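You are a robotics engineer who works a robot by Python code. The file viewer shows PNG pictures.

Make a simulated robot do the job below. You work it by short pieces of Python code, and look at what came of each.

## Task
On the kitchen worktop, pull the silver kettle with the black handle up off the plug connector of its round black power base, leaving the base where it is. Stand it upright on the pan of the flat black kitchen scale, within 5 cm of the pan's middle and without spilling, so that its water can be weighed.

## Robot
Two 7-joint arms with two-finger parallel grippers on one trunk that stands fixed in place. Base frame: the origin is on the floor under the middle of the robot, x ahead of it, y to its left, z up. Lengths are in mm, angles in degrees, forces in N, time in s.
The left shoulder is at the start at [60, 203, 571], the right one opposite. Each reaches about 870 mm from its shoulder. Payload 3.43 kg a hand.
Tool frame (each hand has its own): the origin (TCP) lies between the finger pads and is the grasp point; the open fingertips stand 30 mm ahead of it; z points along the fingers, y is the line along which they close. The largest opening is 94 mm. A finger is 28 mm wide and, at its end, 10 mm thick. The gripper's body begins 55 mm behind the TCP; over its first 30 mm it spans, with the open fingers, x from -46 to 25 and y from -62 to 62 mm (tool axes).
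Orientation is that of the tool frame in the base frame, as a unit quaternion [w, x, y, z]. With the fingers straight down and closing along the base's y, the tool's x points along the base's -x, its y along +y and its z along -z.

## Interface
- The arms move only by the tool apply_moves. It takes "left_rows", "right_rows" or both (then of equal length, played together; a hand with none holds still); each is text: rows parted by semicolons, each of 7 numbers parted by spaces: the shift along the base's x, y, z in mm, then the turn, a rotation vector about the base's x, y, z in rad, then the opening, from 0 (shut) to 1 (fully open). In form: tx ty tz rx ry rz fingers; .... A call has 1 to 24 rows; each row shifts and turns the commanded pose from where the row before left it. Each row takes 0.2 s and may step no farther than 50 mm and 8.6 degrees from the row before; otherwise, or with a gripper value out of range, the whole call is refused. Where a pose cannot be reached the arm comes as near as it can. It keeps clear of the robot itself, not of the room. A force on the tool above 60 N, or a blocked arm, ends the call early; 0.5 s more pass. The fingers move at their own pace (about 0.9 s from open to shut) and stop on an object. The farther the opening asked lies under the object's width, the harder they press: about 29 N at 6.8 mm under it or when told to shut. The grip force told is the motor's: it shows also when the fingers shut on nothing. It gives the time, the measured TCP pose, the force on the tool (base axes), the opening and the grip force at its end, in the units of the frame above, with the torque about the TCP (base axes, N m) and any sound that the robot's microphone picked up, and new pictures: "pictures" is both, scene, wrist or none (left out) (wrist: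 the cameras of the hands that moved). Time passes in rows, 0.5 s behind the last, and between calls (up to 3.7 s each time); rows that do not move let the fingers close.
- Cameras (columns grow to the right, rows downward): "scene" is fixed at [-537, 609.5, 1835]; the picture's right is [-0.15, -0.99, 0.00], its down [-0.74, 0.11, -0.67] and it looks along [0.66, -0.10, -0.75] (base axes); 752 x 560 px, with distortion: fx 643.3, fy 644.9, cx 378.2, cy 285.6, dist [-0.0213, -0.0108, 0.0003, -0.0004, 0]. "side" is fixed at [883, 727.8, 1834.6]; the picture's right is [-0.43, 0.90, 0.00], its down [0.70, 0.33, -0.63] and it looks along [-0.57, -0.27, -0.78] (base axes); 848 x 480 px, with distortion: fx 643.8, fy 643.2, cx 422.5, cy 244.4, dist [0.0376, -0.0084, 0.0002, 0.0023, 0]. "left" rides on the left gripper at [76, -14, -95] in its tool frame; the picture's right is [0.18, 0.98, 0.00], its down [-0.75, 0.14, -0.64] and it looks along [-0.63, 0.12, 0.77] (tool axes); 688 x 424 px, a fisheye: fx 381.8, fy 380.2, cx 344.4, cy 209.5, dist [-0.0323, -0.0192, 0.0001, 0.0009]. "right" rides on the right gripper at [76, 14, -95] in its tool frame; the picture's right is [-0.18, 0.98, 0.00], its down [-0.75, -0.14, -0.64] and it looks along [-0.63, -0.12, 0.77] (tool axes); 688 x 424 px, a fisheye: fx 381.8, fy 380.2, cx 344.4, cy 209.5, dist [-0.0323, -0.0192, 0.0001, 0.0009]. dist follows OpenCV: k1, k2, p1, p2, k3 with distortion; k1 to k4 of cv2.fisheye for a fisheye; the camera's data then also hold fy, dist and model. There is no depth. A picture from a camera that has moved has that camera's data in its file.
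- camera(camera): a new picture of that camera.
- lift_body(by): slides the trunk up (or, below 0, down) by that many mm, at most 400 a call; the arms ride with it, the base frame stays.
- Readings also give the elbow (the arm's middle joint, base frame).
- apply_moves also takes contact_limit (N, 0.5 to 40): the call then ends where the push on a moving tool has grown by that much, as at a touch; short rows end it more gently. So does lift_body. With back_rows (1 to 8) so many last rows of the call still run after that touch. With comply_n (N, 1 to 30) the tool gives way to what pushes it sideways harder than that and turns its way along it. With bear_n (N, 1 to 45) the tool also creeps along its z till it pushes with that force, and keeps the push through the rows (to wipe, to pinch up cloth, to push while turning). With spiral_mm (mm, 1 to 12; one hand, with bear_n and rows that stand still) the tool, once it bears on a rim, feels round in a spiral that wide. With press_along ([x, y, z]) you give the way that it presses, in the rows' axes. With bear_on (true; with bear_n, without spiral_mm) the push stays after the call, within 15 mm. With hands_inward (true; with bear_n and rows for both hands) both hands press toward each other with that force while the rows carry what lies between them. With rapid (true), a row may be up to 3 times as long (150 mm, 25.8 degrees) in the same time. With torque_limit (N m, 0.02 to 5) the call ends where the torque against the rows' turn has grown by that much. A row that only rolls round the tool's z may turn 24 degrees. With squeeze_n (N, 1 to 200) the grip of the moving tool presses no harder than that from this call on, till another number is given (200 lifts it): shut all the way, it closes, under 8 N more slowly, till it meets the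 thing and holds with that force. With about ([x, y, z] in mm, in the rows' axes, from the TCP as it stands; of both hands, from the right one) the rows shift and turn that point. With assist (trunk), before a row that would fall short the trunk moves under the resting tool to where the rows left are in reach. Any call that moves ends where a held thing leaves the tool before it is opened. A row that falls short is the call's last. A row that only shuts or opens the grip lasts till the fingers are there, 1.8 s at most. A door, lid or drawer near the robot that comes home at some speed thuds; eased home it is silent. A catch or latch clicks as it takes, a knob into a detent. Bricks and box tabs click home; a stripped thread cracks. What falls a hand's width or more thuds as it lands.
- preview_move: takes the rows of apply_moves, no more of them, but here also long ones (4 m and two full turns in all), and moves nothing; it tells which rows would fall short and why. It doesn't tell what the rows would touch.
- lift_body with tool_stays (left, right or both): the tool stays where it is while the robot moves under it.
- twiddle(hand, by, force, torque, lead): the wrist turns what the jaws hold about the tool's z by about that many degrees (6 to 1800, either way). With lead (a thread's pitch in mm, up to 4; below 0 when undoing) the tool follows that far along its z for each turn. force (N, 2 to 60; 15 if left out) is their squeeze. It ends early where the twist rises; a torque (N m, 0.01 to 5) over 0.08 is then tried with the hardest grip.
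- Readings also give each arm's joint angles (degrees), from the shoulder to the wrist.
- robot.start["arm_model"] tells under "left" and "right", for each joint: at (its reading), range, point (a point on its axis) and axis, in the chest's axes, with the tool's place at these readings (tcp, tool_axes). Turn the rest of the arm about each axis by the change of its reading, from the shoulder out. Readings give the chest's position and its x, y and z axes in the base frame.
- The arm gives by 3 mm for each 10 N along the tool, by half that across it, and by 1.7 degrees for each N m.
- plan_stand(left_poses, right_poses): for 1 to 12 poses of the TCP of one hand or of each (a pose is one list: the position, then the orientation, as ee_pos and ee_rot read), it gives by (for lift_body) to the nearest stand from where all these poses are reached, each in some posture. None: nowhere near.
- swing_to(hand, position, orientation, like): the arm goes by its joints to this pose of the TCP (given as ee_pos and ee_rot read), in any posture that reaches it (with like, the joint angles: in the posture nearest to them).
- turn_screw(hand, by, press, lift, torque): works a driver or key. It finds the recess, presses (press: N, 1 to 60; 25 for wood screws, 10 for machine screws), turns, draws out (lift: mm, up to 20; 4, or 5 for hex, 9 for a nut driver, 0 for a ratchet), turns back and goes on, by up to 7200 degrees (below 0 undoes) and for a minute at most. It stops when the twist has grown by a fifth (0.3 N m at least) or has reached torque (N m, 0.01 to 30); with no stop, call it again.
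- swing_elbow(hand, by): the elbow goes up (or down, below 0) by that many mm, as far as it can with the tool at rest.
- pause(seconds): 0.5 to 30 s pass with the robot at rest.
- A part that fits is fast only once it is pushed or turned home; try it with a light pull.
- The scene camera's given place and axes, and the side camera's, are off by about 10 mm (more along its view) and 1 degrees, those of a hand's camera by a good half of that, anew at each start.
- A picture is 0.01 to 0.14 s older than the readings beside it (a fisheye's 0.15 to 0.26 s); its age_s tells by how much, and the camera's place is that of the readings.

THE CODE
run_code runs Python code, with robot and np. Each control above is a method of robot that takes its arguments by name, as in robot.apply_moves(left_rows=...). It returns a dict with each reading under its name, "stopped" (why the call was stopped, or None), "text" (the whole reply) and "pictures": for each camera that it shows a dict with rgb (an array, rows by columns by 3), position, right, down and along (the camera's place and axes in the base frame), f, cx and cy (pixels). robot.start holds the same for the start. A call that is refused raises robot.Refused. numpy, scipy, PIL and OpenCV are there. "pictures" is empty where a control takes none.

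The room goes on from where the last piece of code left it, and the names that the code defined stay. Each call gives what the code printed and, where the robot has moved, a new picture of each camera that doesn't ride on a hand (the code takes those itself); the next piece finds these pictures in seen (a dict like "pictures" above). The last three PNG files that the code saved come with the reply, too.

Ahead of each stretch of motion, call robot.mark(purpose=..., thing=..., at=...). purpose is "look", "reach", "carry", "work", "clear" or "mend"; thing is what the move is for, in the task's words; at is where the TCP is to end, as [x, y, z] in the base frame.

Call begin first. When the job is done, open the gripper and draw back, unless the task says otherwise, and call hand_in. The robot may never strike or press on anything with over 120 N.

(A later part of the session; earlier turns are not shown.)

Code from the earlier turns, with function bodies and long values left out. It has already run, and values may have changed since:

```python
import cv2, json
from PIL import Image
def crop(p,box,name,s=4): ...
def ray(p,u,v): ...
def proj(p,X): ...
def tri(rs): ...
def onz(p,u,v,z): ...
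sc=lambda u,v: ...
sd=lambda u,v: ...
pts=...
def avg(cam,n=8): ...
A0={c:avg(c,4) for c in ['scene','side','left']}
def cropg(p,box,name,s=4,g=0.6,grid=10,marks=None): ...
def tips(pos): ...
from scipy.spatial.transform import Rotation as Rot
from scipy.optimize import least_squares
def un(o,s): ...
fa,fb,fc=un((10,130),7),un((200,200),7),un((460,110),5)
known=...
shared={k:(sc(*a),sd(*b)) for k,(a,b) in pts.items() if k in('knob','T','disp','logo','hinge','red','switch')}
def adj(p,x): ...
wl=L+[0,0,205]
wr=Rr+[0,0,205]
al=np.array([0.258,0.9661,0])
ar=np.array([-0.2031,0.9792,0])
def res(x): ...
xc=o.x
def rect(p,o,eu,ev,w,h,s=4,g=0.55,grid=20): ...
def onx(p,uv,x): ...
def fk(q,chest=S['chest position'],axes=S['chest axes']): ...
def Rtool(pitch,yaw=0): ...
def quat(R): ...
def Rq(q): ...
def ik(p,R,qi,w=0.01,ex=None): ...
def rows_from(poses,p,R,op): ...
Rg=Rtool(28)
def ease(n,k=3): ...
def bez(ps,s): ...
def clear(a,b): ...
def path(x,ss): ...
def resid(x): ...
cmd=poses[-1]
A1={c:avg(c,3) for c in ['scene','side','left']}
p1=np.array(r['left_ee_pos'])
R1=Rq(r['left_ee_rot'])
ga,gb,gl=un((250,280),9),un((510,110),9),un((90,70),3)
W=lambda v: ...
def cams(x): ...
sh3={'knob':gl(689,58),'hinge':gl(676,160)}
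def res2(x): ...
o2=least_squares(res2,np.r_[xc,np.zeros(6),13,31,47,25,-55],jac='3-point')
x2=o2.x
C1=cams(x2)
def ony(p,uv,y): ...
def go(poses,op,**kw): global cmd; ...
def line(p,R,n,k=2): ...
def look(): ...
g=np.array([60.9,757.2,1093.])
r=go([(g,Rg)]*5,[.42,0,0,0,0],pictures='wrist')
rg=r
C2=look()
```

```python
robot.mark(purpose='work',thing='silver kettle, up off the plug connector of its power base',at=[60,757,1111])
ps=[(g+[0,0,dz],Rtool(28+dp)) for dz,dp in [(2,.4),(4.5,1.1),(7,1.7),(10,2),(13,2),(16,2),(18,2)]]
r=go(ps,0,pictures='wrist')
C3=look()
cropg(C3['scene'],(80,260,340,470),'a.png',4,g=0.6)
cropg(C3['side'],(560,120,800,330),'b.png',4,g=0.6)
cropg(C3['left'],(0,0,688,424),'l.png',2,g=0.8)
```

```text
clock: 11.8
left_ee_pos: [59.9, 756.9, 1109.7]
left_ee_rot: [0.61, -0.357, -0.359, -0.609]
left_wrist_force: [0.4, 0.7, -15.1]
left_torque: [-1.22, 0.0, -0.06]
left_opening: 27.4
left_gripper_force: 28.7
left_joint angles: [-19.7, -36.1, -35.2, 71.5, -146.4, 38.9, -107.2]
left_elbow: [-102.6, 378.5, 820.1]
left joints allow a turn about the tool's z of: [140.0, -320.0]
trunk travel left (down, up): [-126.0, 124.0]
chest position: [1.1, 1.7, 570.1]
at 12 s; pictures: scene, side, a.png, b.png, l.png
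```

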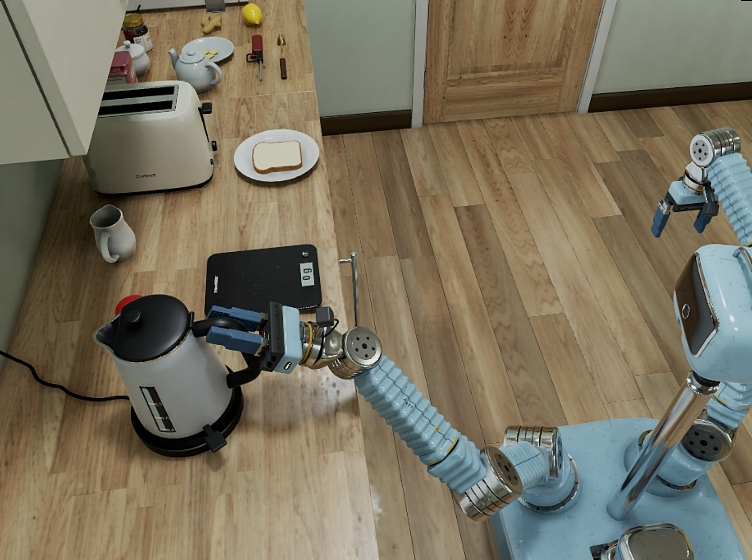

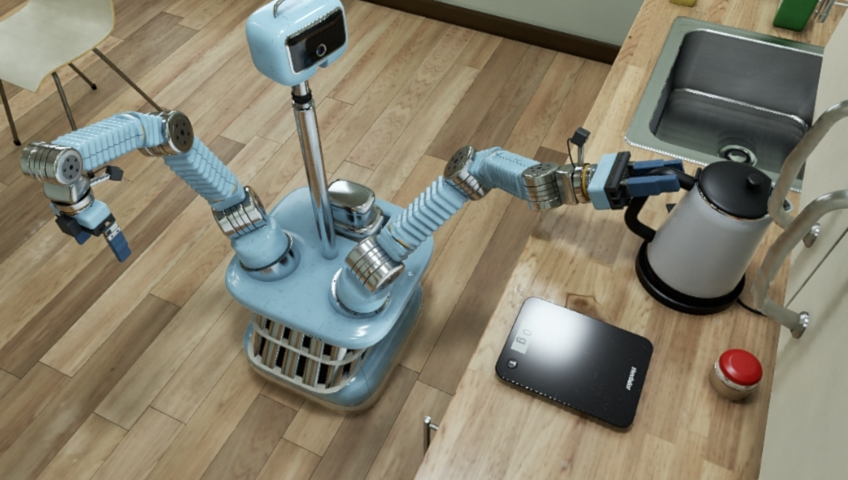

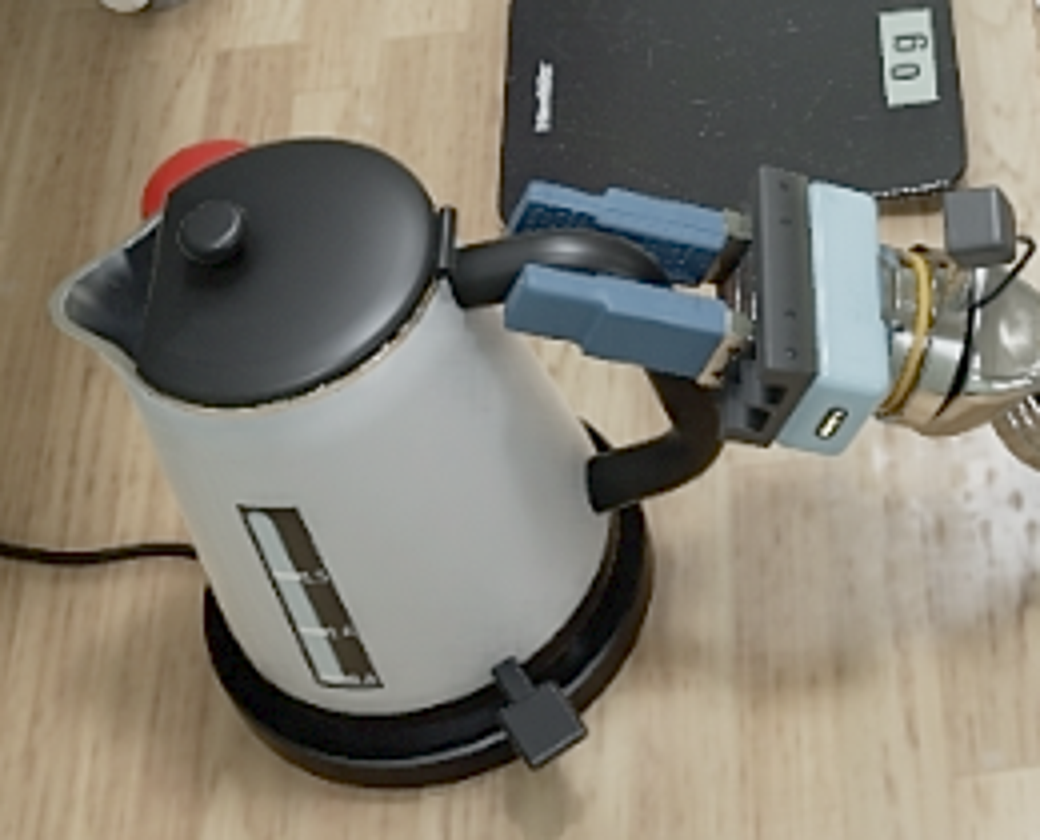

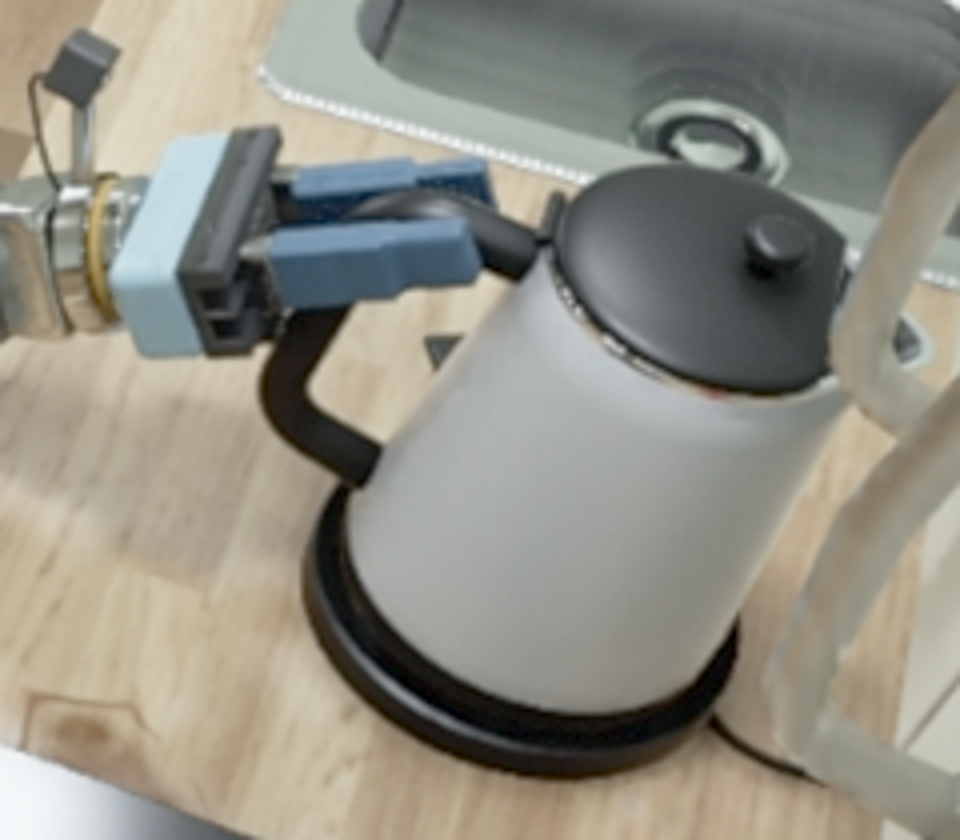

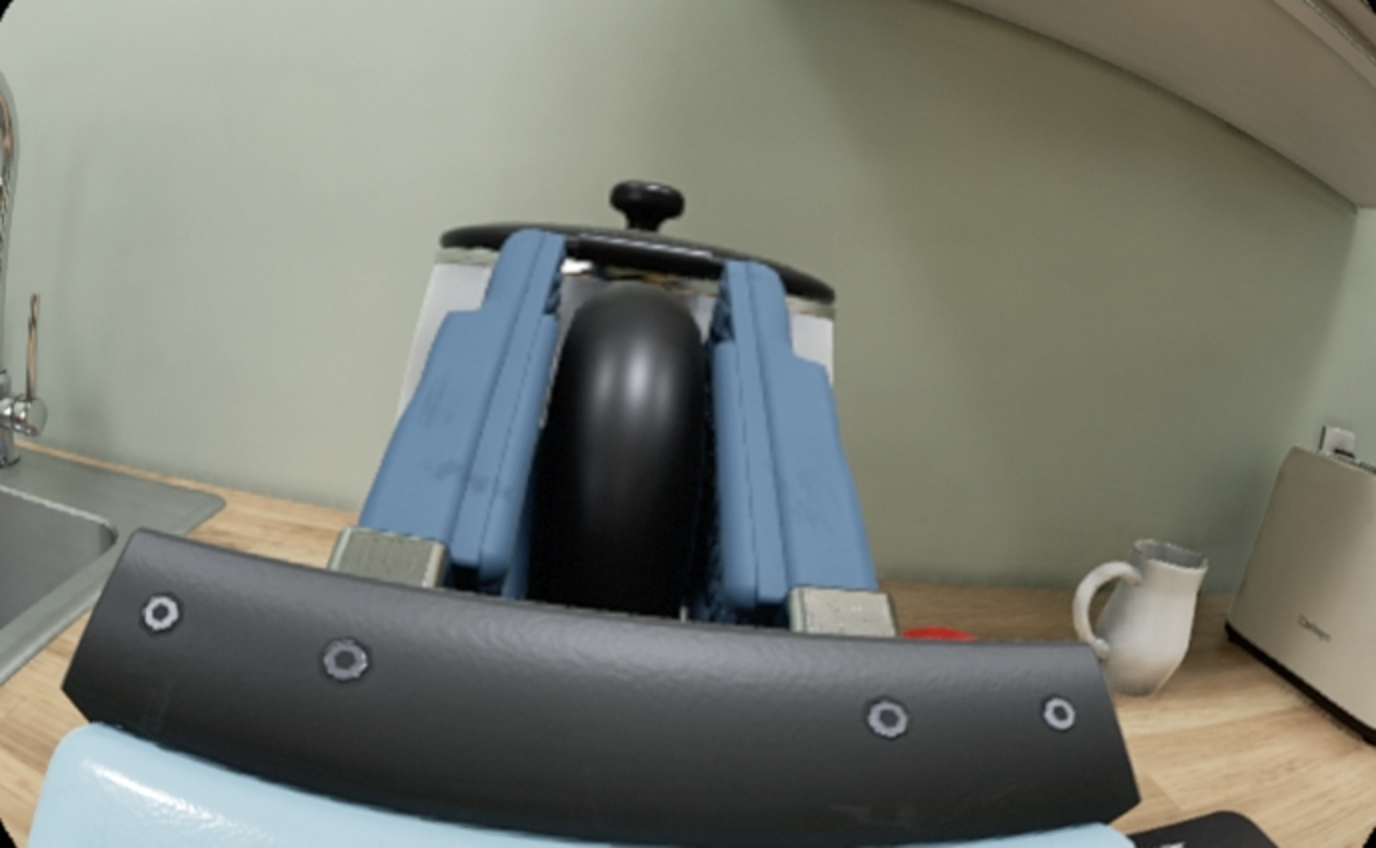

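```python
def track(p0,p1,uv,guess=None,h=7,srch=14,up=6):
    a=cv2.cvtColor((255*(p0['rgb']/255.)**.6).astype(np.uint8),cv2.COLOR_RGB2GRAY).astype(np.float32);b=cv2.cvtColor((255*(p1['rgb']/255.)**.6).astype(np.uint8),cv2.COLOR_RGB2GRAY).astype(np.float32)
    guess=uv if guess is None else guess
    def patch(im,c,h):
        t=np.arange(-h*up,h*up+1)/up;U,V=np.meshgrid(t+c[0],t+c[1]);return cv2.remap(im,U.astype(np.float32),V.astype(np.float32),cv2.INTER_CUBIC)
    m=cv2.matchTemplate(patch(b,guess,h+srch),patch(a,uv,h),cv2.TM_CCOEFF_NORMED);_,s,_,l=cv2.minMaxLoc(m)
    return np.array(guess)+np.array(l)/up-srch,s
K0={k:tri([ray(C1['scene'],*sc(*pts[k][0])),ray(C1['side'],*sd(*pts[k][1]))])[0] for k in('knob','hinge','hbot_root','switch')}
def kpose(Cn):
    X=[];Y=[]
    for k in K0:
        a,s1=track(C1['scene'],Cn['scene'],sc(*pts[k][0]));b,s2=track(C1['side'],Cn['side'],sd(*pts[k][1]),h=5 if k=='switch' else 7)
        x,e=tri([ray(Cn['scene'],*a),ray(Cn['side'],*b)]);print(k,x,x-K0[k],e,round(s1,2),round(s2,2));X.append(K0[k]);Y.append(x)
    X=np.array(X);Y=np.array(Y);R,_=Rot.align_vectors(Y-Y.mean(0),X-X.mean(0))
    T=lambda p:R.apply(np.array(p)-X.mean(0))+Y.mean(0)
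    print('rot',np.degrees(R.as_rotvec()),'bottom centre',T([60,861,928]),'far edge',T([60,940,928]))
kpose(C3)
R3=Rq(r['left_ee_rot']);print('pitch',np.degrees(np.arcsin(R3[2,2])),np.degrees(np.arcsin(Rq(rg['left_ee_rot'])[2,2])))
Image.fromarray(np.hstack([rect(Cc['side'],[59.5,680,1180],[0,1,0],[0,0,-1],160,260,4,g=.4) for Cc in (C2,C3)])).save('a.png')
```

```text
knob [  60.96  881.01 1158.23] [1.07 9.14 7.3 ] [0.4, 0.4] 0.96 0.98
hinge [  60.86  806.3  1134.18] [ 0.51  8.33 10.84] [0.2, 0.2] 0.95 0.98
hbot_root [ 59.95 782.51 973.75] [ 0.81  0.56 12.14] [0.8, 0.8] 0.98 0.97
switch [-41.12 787.76 959.45] [ 1.13  0.6  10.68] [0.5, 0.5] 0.88 0.95
rot [-2.73 -0.28 -0.52] bottom centre [ 61.9  859.74 936.06] far edge [ 62.63 938.64 932.3 ]
pitch 29.142706873657687 27.655469962873582
at 12 s; pictures: a.png
```

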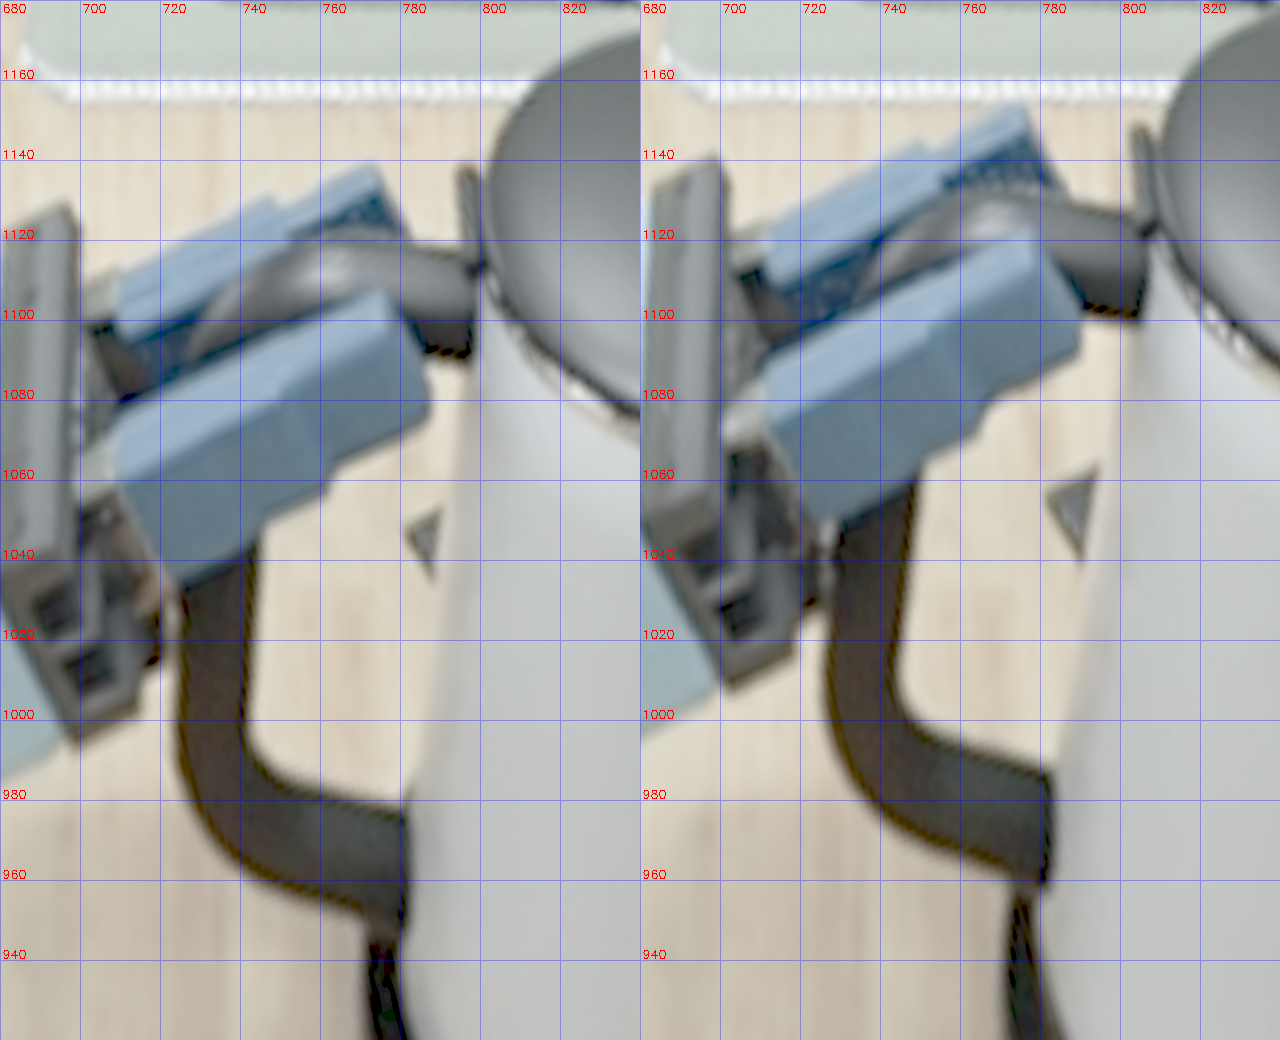

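```python
rp=robot.pause(seconds=1.0)
print('\n'.join(l for l in rp['text'].split('\n') if l.startswith(('left','right_mean','right_wrist','right_torque'))))
C4=look();kpose(C4)
print(track(C3['left'],C4['left'],(323,100),h=14))
for c,uv in [('scene',(150,447)),('scene',(241,408)),('side',(640,275)),('side',(700,313)),('side',(742,288))]: print(c,uv,track(C1[c],C4[c],uv,h=4,srch=3))
```

```text
left_ee_pos: [60.4, 756.9, 1111.5]
left_ee_rot: [-0.611, 0.354, 0.356, 0.612]
left_wrist_force: [0.2, 0.2, -14.2]
left_mean force: [0.01, -0.13, -13.66]
left_torque: [-1.21, 0.03, 0.0]
left_opening: 27.0
left_gripper_force: 28.4
left_joint angles: [-19.2, -35.9, -35.6, 71.4, -147.4, 38.3, -105.7]
left_elbow: [-99.0, 377.1, 820.6]
right_wrist_force: [0.4, 0.3, 0.3]
right_mean force: [0.03, 0.1, -0.11]
right_torque: [0.01, 0.01, 0.01]
knob [  61.1  882.4 1157.2] [ 1.21 10.53  6.27] [0.4, 0.4] 0.97 0.98
hinge [  60.88  807.31 1133.57] [ 0.53  9.34 10.22] [0.4, 0.4] 0.97 0.98
hbot_root [ 60.22 783.   972.94] [ 1.07  1.05 11.34] [0.7, 0.7] 0.98 0.97
switch [-41.22 788.58 958.81] [ 1.03  1.42 10.04] [0.5, 0.5] 0.87 0.94
rot [-2.95 -0.31 -0.67] bottom centre [ 62.17 860.14 935.14] far edge [ 63.11 939.03 931.08]
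(array([322.17, 103.83]), 0.9930498600006104)
scene (150, 447) (array([150., 447.]), 0.994459867477417)
scene (241, 408) (array([241., 408.]), 0.9753985404968262)
side (640, 275) (array([640., 275.]), 0.9971598982810974)
side (700, 313) (array([700., 313.]), 0.9994761943817139)
side (742, 288) (array([742.  , 288.17]), 0.999131441116333)
at 13 s; pictures: scene, side
```

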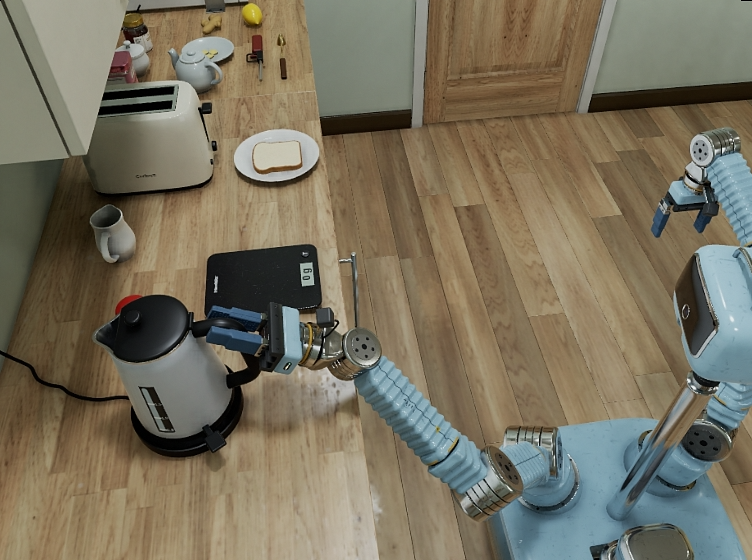

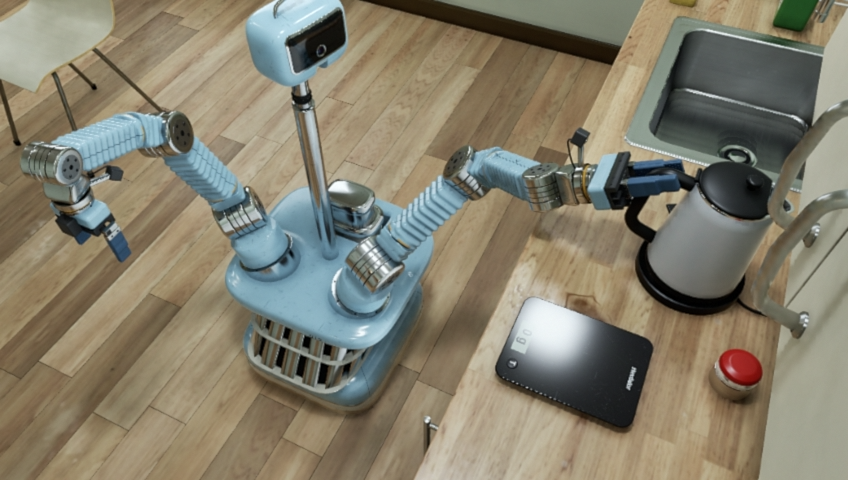

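```python
robot.mark(purpose='work',thing='silver kettle, up off the plug connector of its power base',at=[60,751,1142])
ps=[(g+[0,dy,dz],Rtool(30+dp)) for dy,dz,dp in [(0,21,0),(0,26,.1),(-1,32,.6),(-2.5,38,1.4),(-4,43,2.2),(-5.5,47,2.8),(-6,49,3)]]
r=go(ps,0,pictures='wrist')
C5=look()
print(track(C4['left'],r['pictures']['left'],(322,104),h=14,srch=25),track(C4['left'],C5['left'],(322,104),h=14,srch=25))
cropg(C5['scene'],(60,240,340,470),'a.png',4,g=0.6)
cropg(C5['side'],(560,100,820,330),'b.png',4,g=0.6)
cropg(C5['left'],(0,0,688,424),'l.png',2,g=0.8)
```

```text
clock: 15.0
left_ee_pos: [59.1, 753.0, 1141.8]
left_ee_rot: [0.622, -0.339, -0.339, -0.62]
left_wrist_force: [1.4, -0.9, -13.2]
left_torque: [-1.33, -0.04, -0.02]
left_opening: 26.9
left_gripper_force: 29.2
left_joint angles: [-20.4, -33.1, -35.9, 65.2, -147.8, 35.1, -106.6]
left_elbow: [-87.2, 375.3, 829.5]
left joints allow a turn about the tool's z of: [140.0, -320.0]
trunk travel left (down, up): [-126.0, 124.0]
chest position: [0.7, 0.9, 570.4]
(array([319.83, 109.  ]), 0.9948294162750244) (array([319.83, 109.  ]), 0.994783341884613)
at 15 s; pictures: scene, side, a.png, b.png, l.png
```

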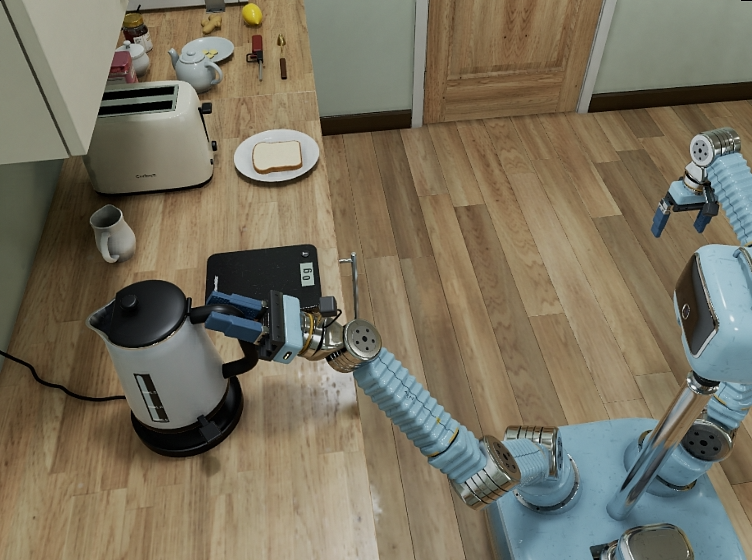

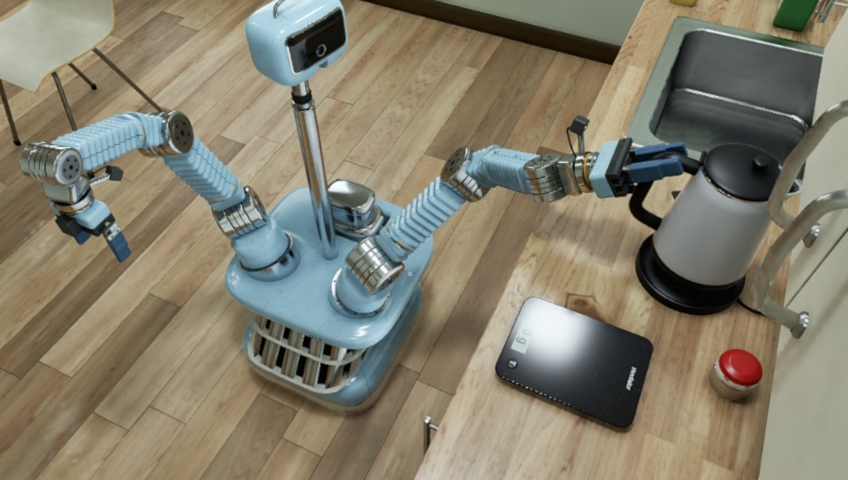

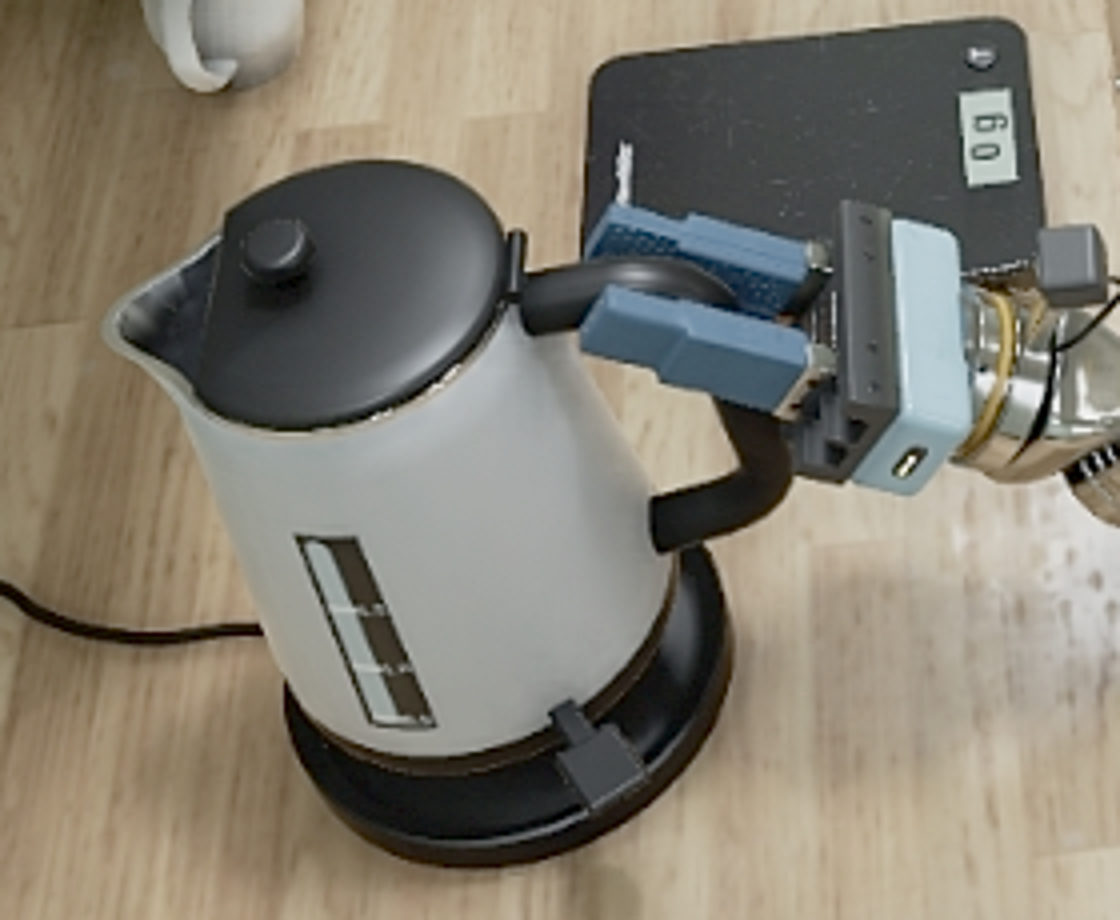

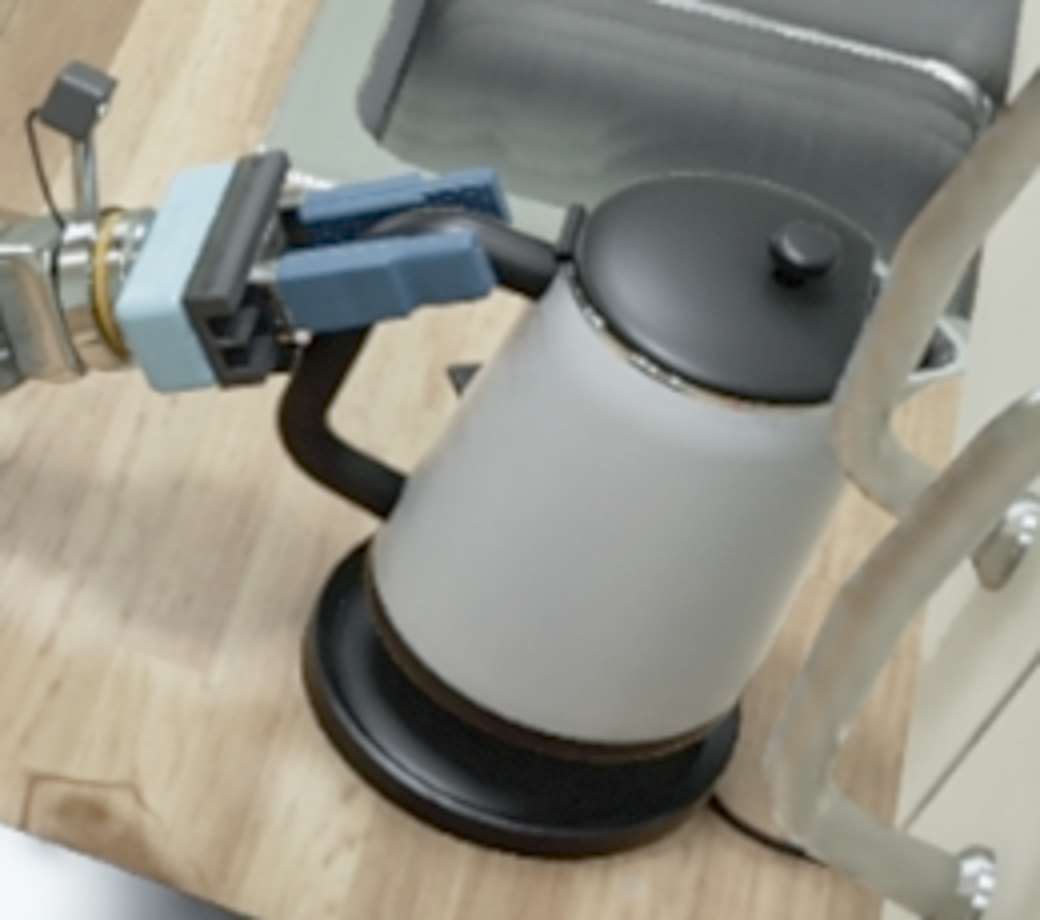

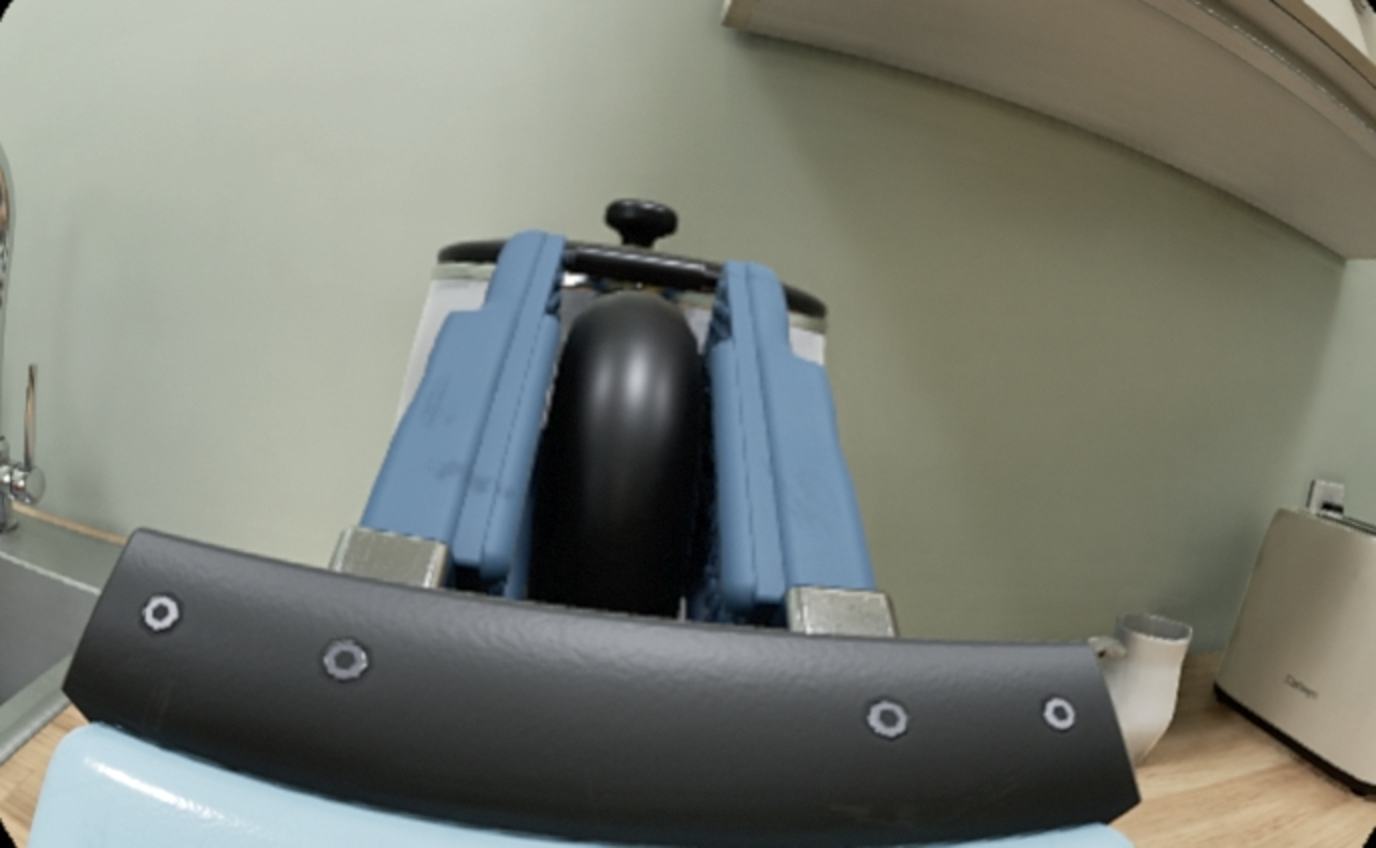

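```python
def kpose(Cn,shift):
    X=[];Y=[]
    for k in K0:
        a,s1=track(C1['scene'],Cn['scene'],sc(*pts[k][0]),proj(Cn['scene'],K0[k]+shift)[0],srch=7);b,s2=track(C1['side'],Cn['side'],sd(*pts[k][1]),proj(Cn['side'],K0[k]+shift)[0],h=5,srch=7)
        x,e=tri([ray(Cn['scene'],*a),ray(Cn['side'],*b)]);print(k,x,x-K0[k],e,round(s1,2),round(s2,2))
kpose(C5,np.array([0,2,38]))
ha,hb=un((60,240),4),un((560,100),4)
def circle(obs,x0):
    o=least_squares(lambda x:[np.linalg.norm(onz(p,*uv,x[2])[:2]-x[:2])-x[3] for p,uv in obs],x0);return o.x,np.abs(o.fun).max()
print('foot',circle([(C5['scene'],ha(*u)) for u in [(330,741),(380,769),(430,777),(480,771),(530,751),(620,692),(660,642),(678,590)]]+[(C5['side'],hb(*u)) for u in [(368,600),(400,657),(460,713),(530,750),(600,764),(660,757)]],[60,860,960,80]))
print('base rim',circle([(C5['scene'],ha(*u)) for u in [(300,760),(350,815),(440,840),(530,827),(660,763),(710,700),(727,630)]]+[(C5['side'],hb(*u)) for u in [(316,640),(335,705),(400,772),(480,815),(560,828),(660,808),(728,750)]],[60,860,925,90]))
Image.fromarray(np.hstack([rect(adj(A0[c],x2[i:i+6]),[200,880,926],[1,0,0],[0,-1,0],240,320,3) for c,i in(('scene',0),('side',6))])).save('b.png')
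```

```text
knob [  59.28  876.74 1192.16] [-0.61  4.87 41.23] [0.3, 0.3] 0.97 0.98
hinge [  59.42  802.67 1165.77] [-0.94  4.71 42.43] [0.3, 0.3] 0.97 0.99
hbot_root [  57.44  783.55 1005.77] [-1.71  1.6  44.17] [0.5, 0.5] 0.98 0.99
switch [-44.16 783.8  989.51] [-1.9  -3.36 40.73] [5.4, 5.4] 0.7 0.98
foot (array([ 59.44, 862.25, 973.07,  80.59]), np.float64(2.007815739279252))
base rim (array([ 59.63, 857.63, 934.41,  89.59]), np.float64(2.7393898405296113))
at 15 s; pictures: b.png
```

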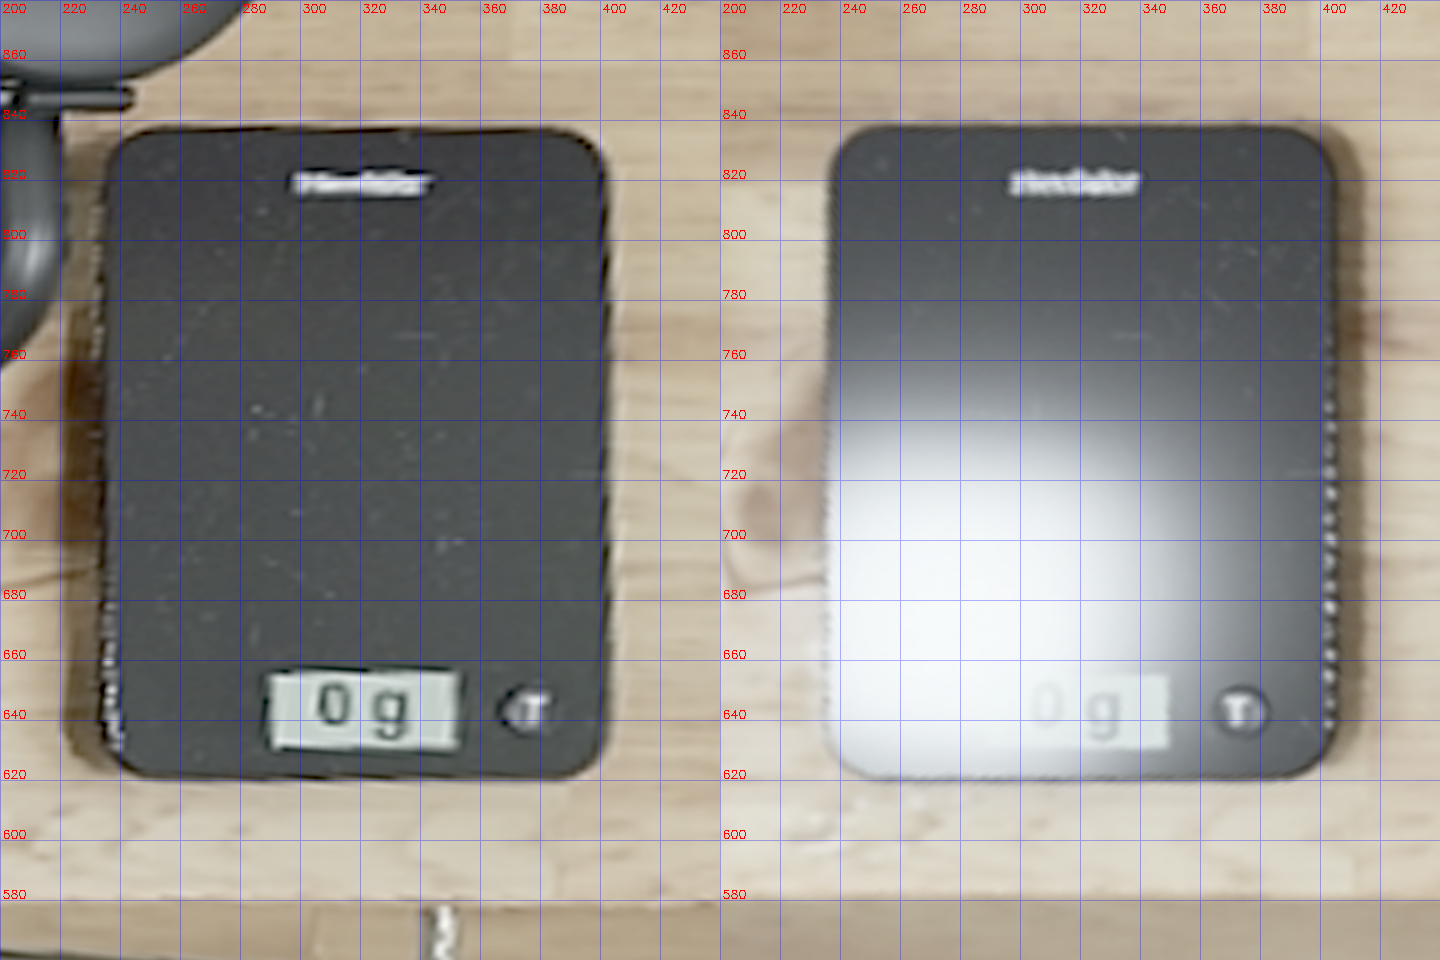

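```python
foot=np.array([59.4,861,972.]);ft=cmd[1].T@(foot-cmd[0])
goal=np.array([321,746,944.]);n=16
t=np.arange(1,n+1)/n;ss=0.5-0.5*np.cos(np.pi*t)
ps=[]
for s,tt in zip(ss,t):
    R=Rtool(33+3*tt,-25*s);f=foot+(goal-foot)*s
    u=np.clip((tt-.5)/.5,0,1);f[2]=foot[2]+6*min(1,tt/.25)+(goal[2]-foot[2]-6)*(3*u*u-2*u**3)
    ps.append((f-R@ft,R))
pv=robot.preview_move(left_rows=rows_from(ps,cmd[0],cmd[1],0)+'; 0 0 -20 0 0 0 0')['text'];print(pv,ps[-1][0])
if 'every row' in pv:
    robot.mark(purpose='carry',thing='silver kettle, to the pan of the kitchen scale',at=[float(v) for v in np.round(ps[-1][0])])
    r=go(ps,0,pictures='wrist')
    C6=look()
    print(track(C4['left'],C6['left'],(322,104),h=14,srch=35))
    cropg(C6['scene'],(130,110,410,350),'a.png',4,g=0.6)
    cropg(C6['side'],(430,200,690,450),'b.png',4,g=0.6)
    cropg(C6['left'],(0,0,688,424),'l.png',2,g=0.8)
```

```text
every row is in reach [ 272.26  637.93 1108.02]
clock: 19.3
left_ee_pos: [270.9, 638.7, 1109.0]
left_ee_rot: [-0.479, 0.386, 0.243, 0.75]
left_wrist_force: [0.6, 0.1, -12.9]
left_torque: [-1.14, 0.53, 0.0]
left_opening: 27.0
left_gripper_force: 29.2
left_joint angles: [-30.5, -31.3, -30.0, 88.0, -155.9, 44.1, -90.9]
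left_elbow: [-57.6, 394.2, 829.9]
left joints allow a turn about the tool's z of: [130.0, -310.0]
trunk travel left (down, up): [-126.0, 124.0]
chest position: [1.1, 0.7, 570.2]
(array([323.17, 120.33]), 0.9443439841270447)
at 19 s; pictures: scene, side, a.png, b.png, l.png
```

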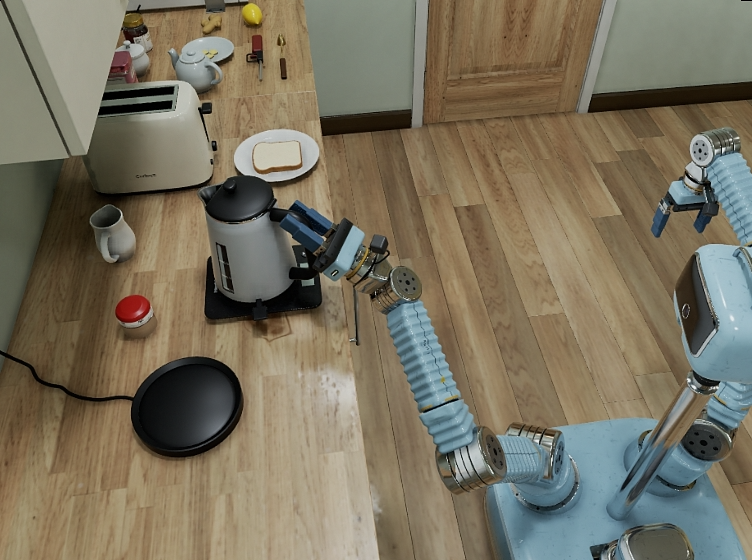

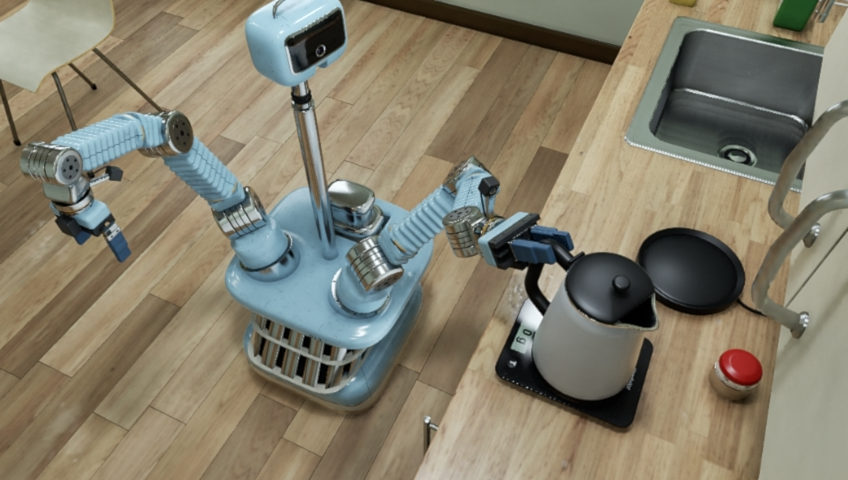

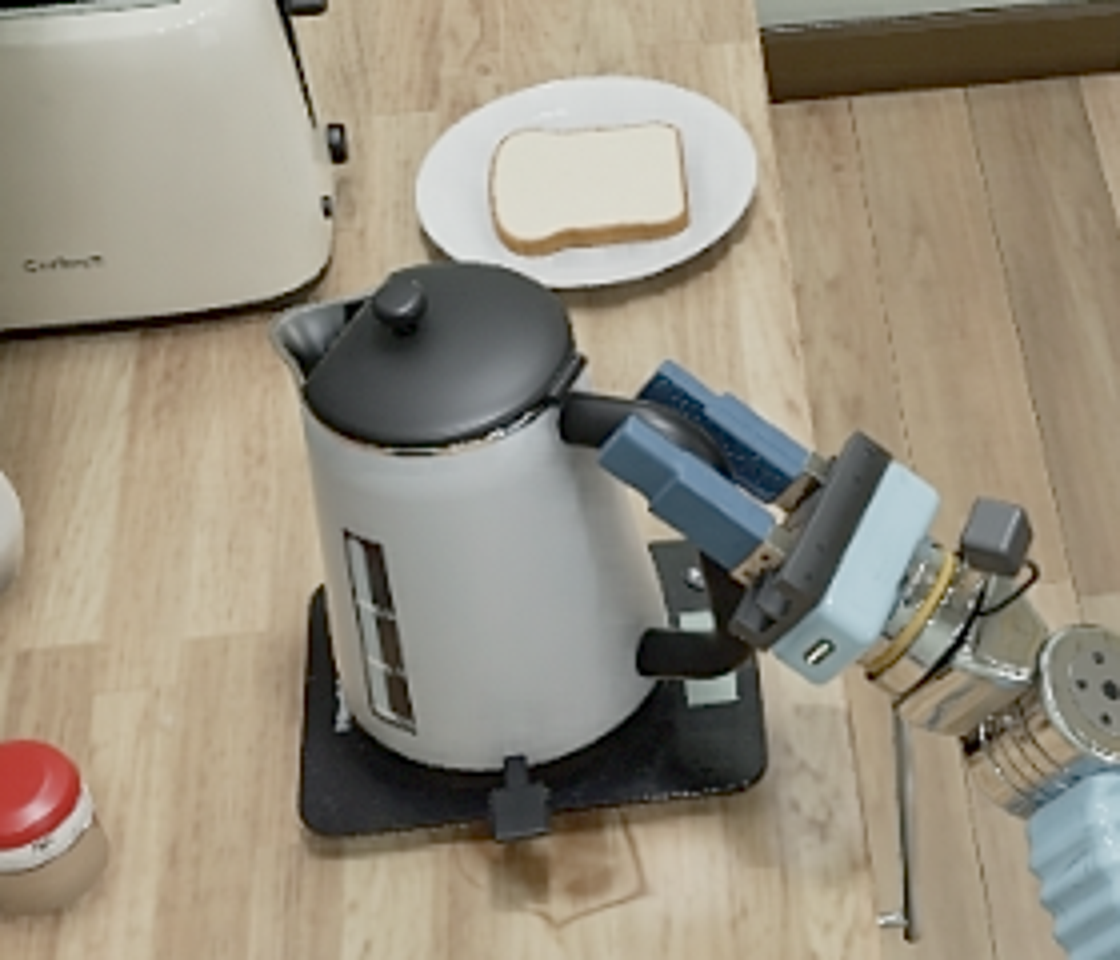

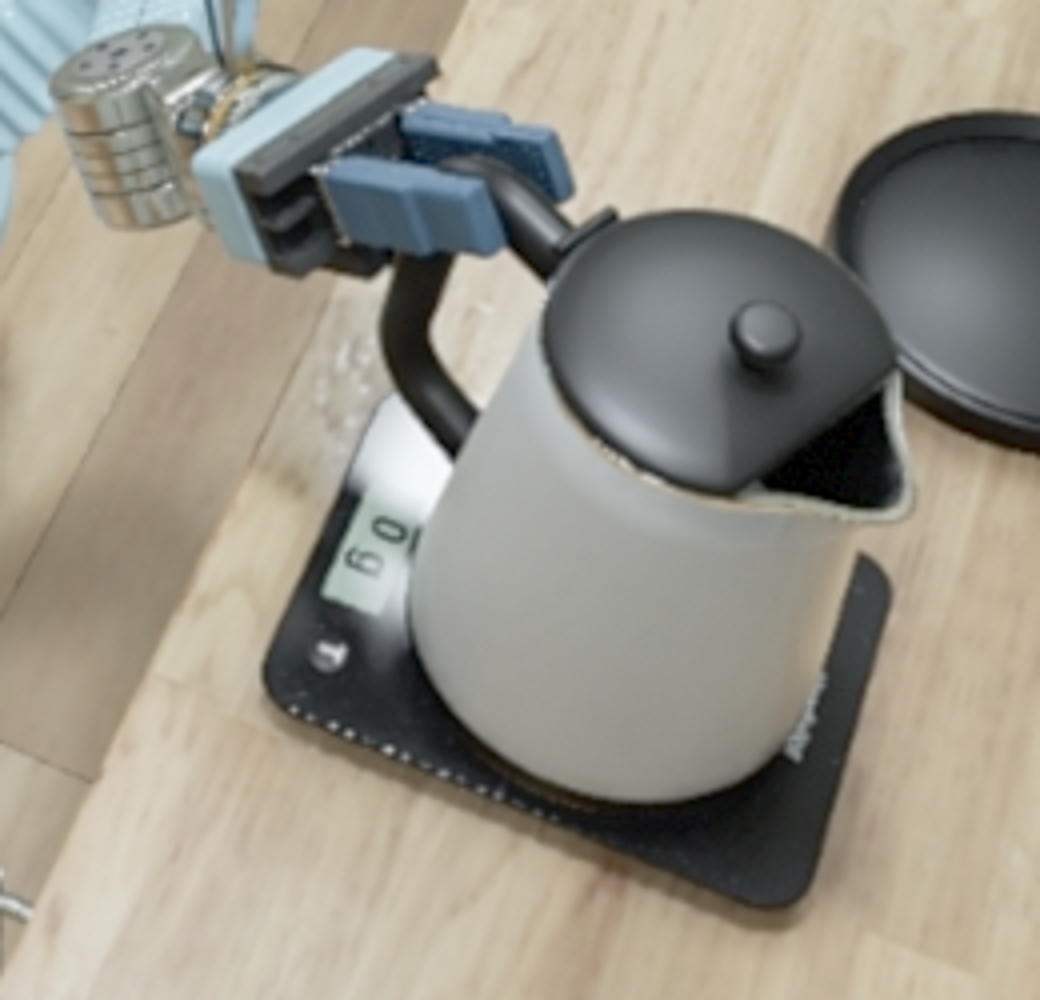

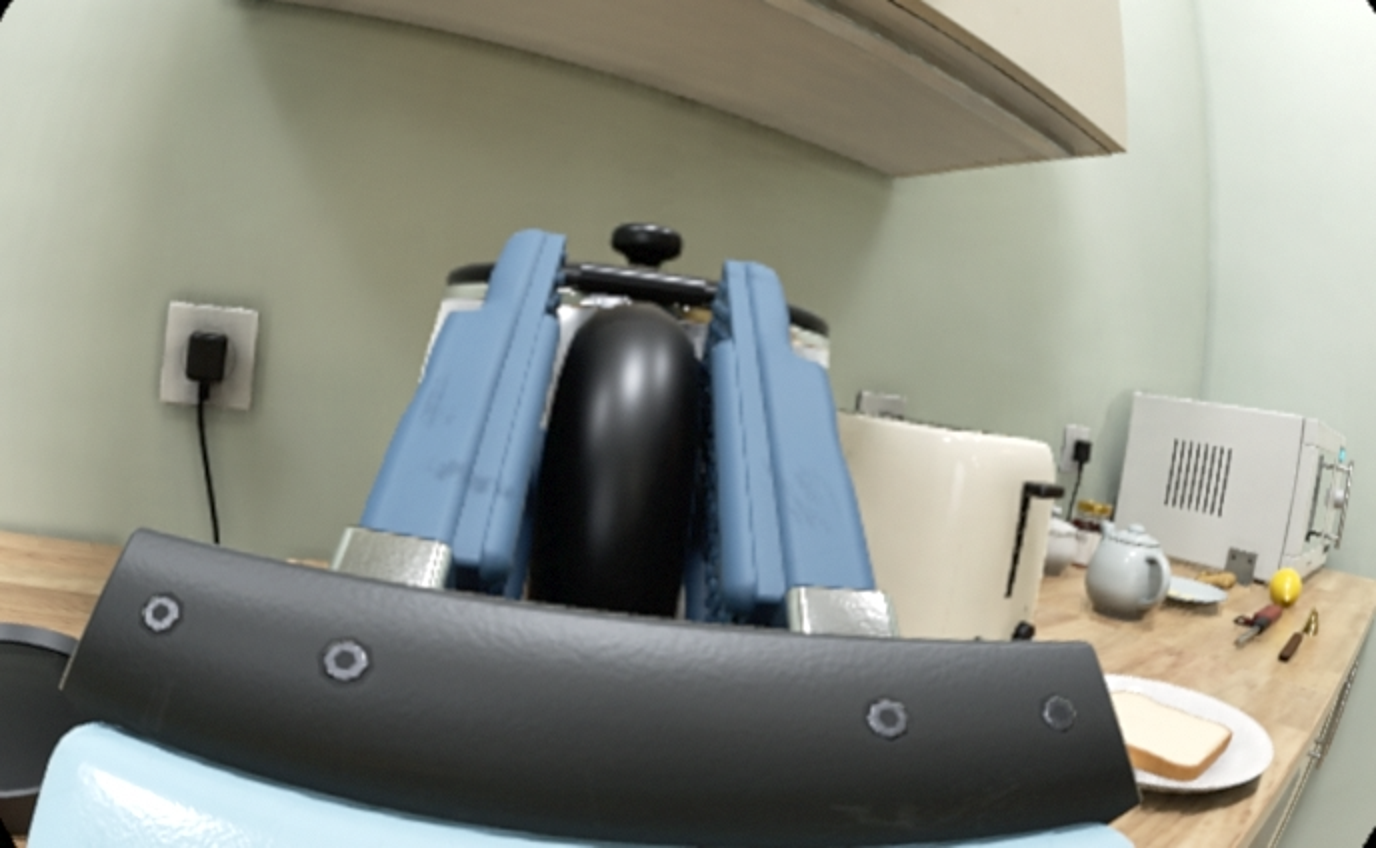

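```python
ia,ib=un((130,110),4),un((430,200),4)
kn=tri([ray(C6['scene'],*ia(400,296)),ray(C6['side'],*ib(767,328))]);hg=tri([ray(C6['scene'],*ia(572,376)),ray(C6['side'],*ib(587,231))]);print(kn,hg)
cf=circle([(C6['scene'],ia(*u)) for u in [(360,722),(400,754),(450,770),(490,772),(550,761),(600,738),(640,705)]]+[(C6['side'],ib(*u)) for u in [(415,640),(450,710),(520,768),(600,797),(660,803),(730,788),(780,755)]],[320,740,945,80]);print(cf)
if np.linalg.norm(cf[0][:2]-[319.5,743])<7:
    robot.mark(purpose='carry',thing='silver kettle, onto the pan of the kitchen scale',at=[272,638,1092])
    ps=[(cmd[0]+[0,0,-dz],cmd[1]) for dz in (3,7,10,12,14,16,18,20,22)]
    r=go(ps,0,contact_limit=10)
    C7=look()
    cropg(C7['scene'],(130,110,410,350),'a.png',4,g=0.6)
    cropg(C7['side'],(430,200,690,450),'b.png',4,g=0.6)
```

```text
(array([ 328.95,  751.75, 1156.78]), [0.3, 0.3]) (array([ 295.21,  684.86, 1133.07]), [1.1, 1.1])
(array([322.54, 739.18, 947.47,  78.96]), np.float64(1.0997884736092232))
clock: 20.8
left_ee_pos: [272.1, 639.0, 1101.9]
left_ee_rot: [-0.479, 0.381, 0.24, 0.753]
left_wrist_force: [-0.7, -1.6, -2.6]
left_torque: [-0.89, 0.46, -0.05]
left_opening: 27.0
left_gripper_force: 29.3
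left_joint angles: [-31.3, -32.1, -31.1, 89.7, -158.5, 44.9, -88.8]
left_elbow: [-64.1, 399.2, 826.7]
left joints allow a turn about the tool's z of: [130.0, -300.0]
trunk travel left (down, up): [-126.0, 124.0]
chest position: [1.5, -0.1, 568.8]
stopped in row 5 (left hand): the force on the tool changed by as much as was asked; the commanded pose now lies on the row's line, as far along as the tool got
at 21 s; pictures: scene, side, a.png, b.png
```

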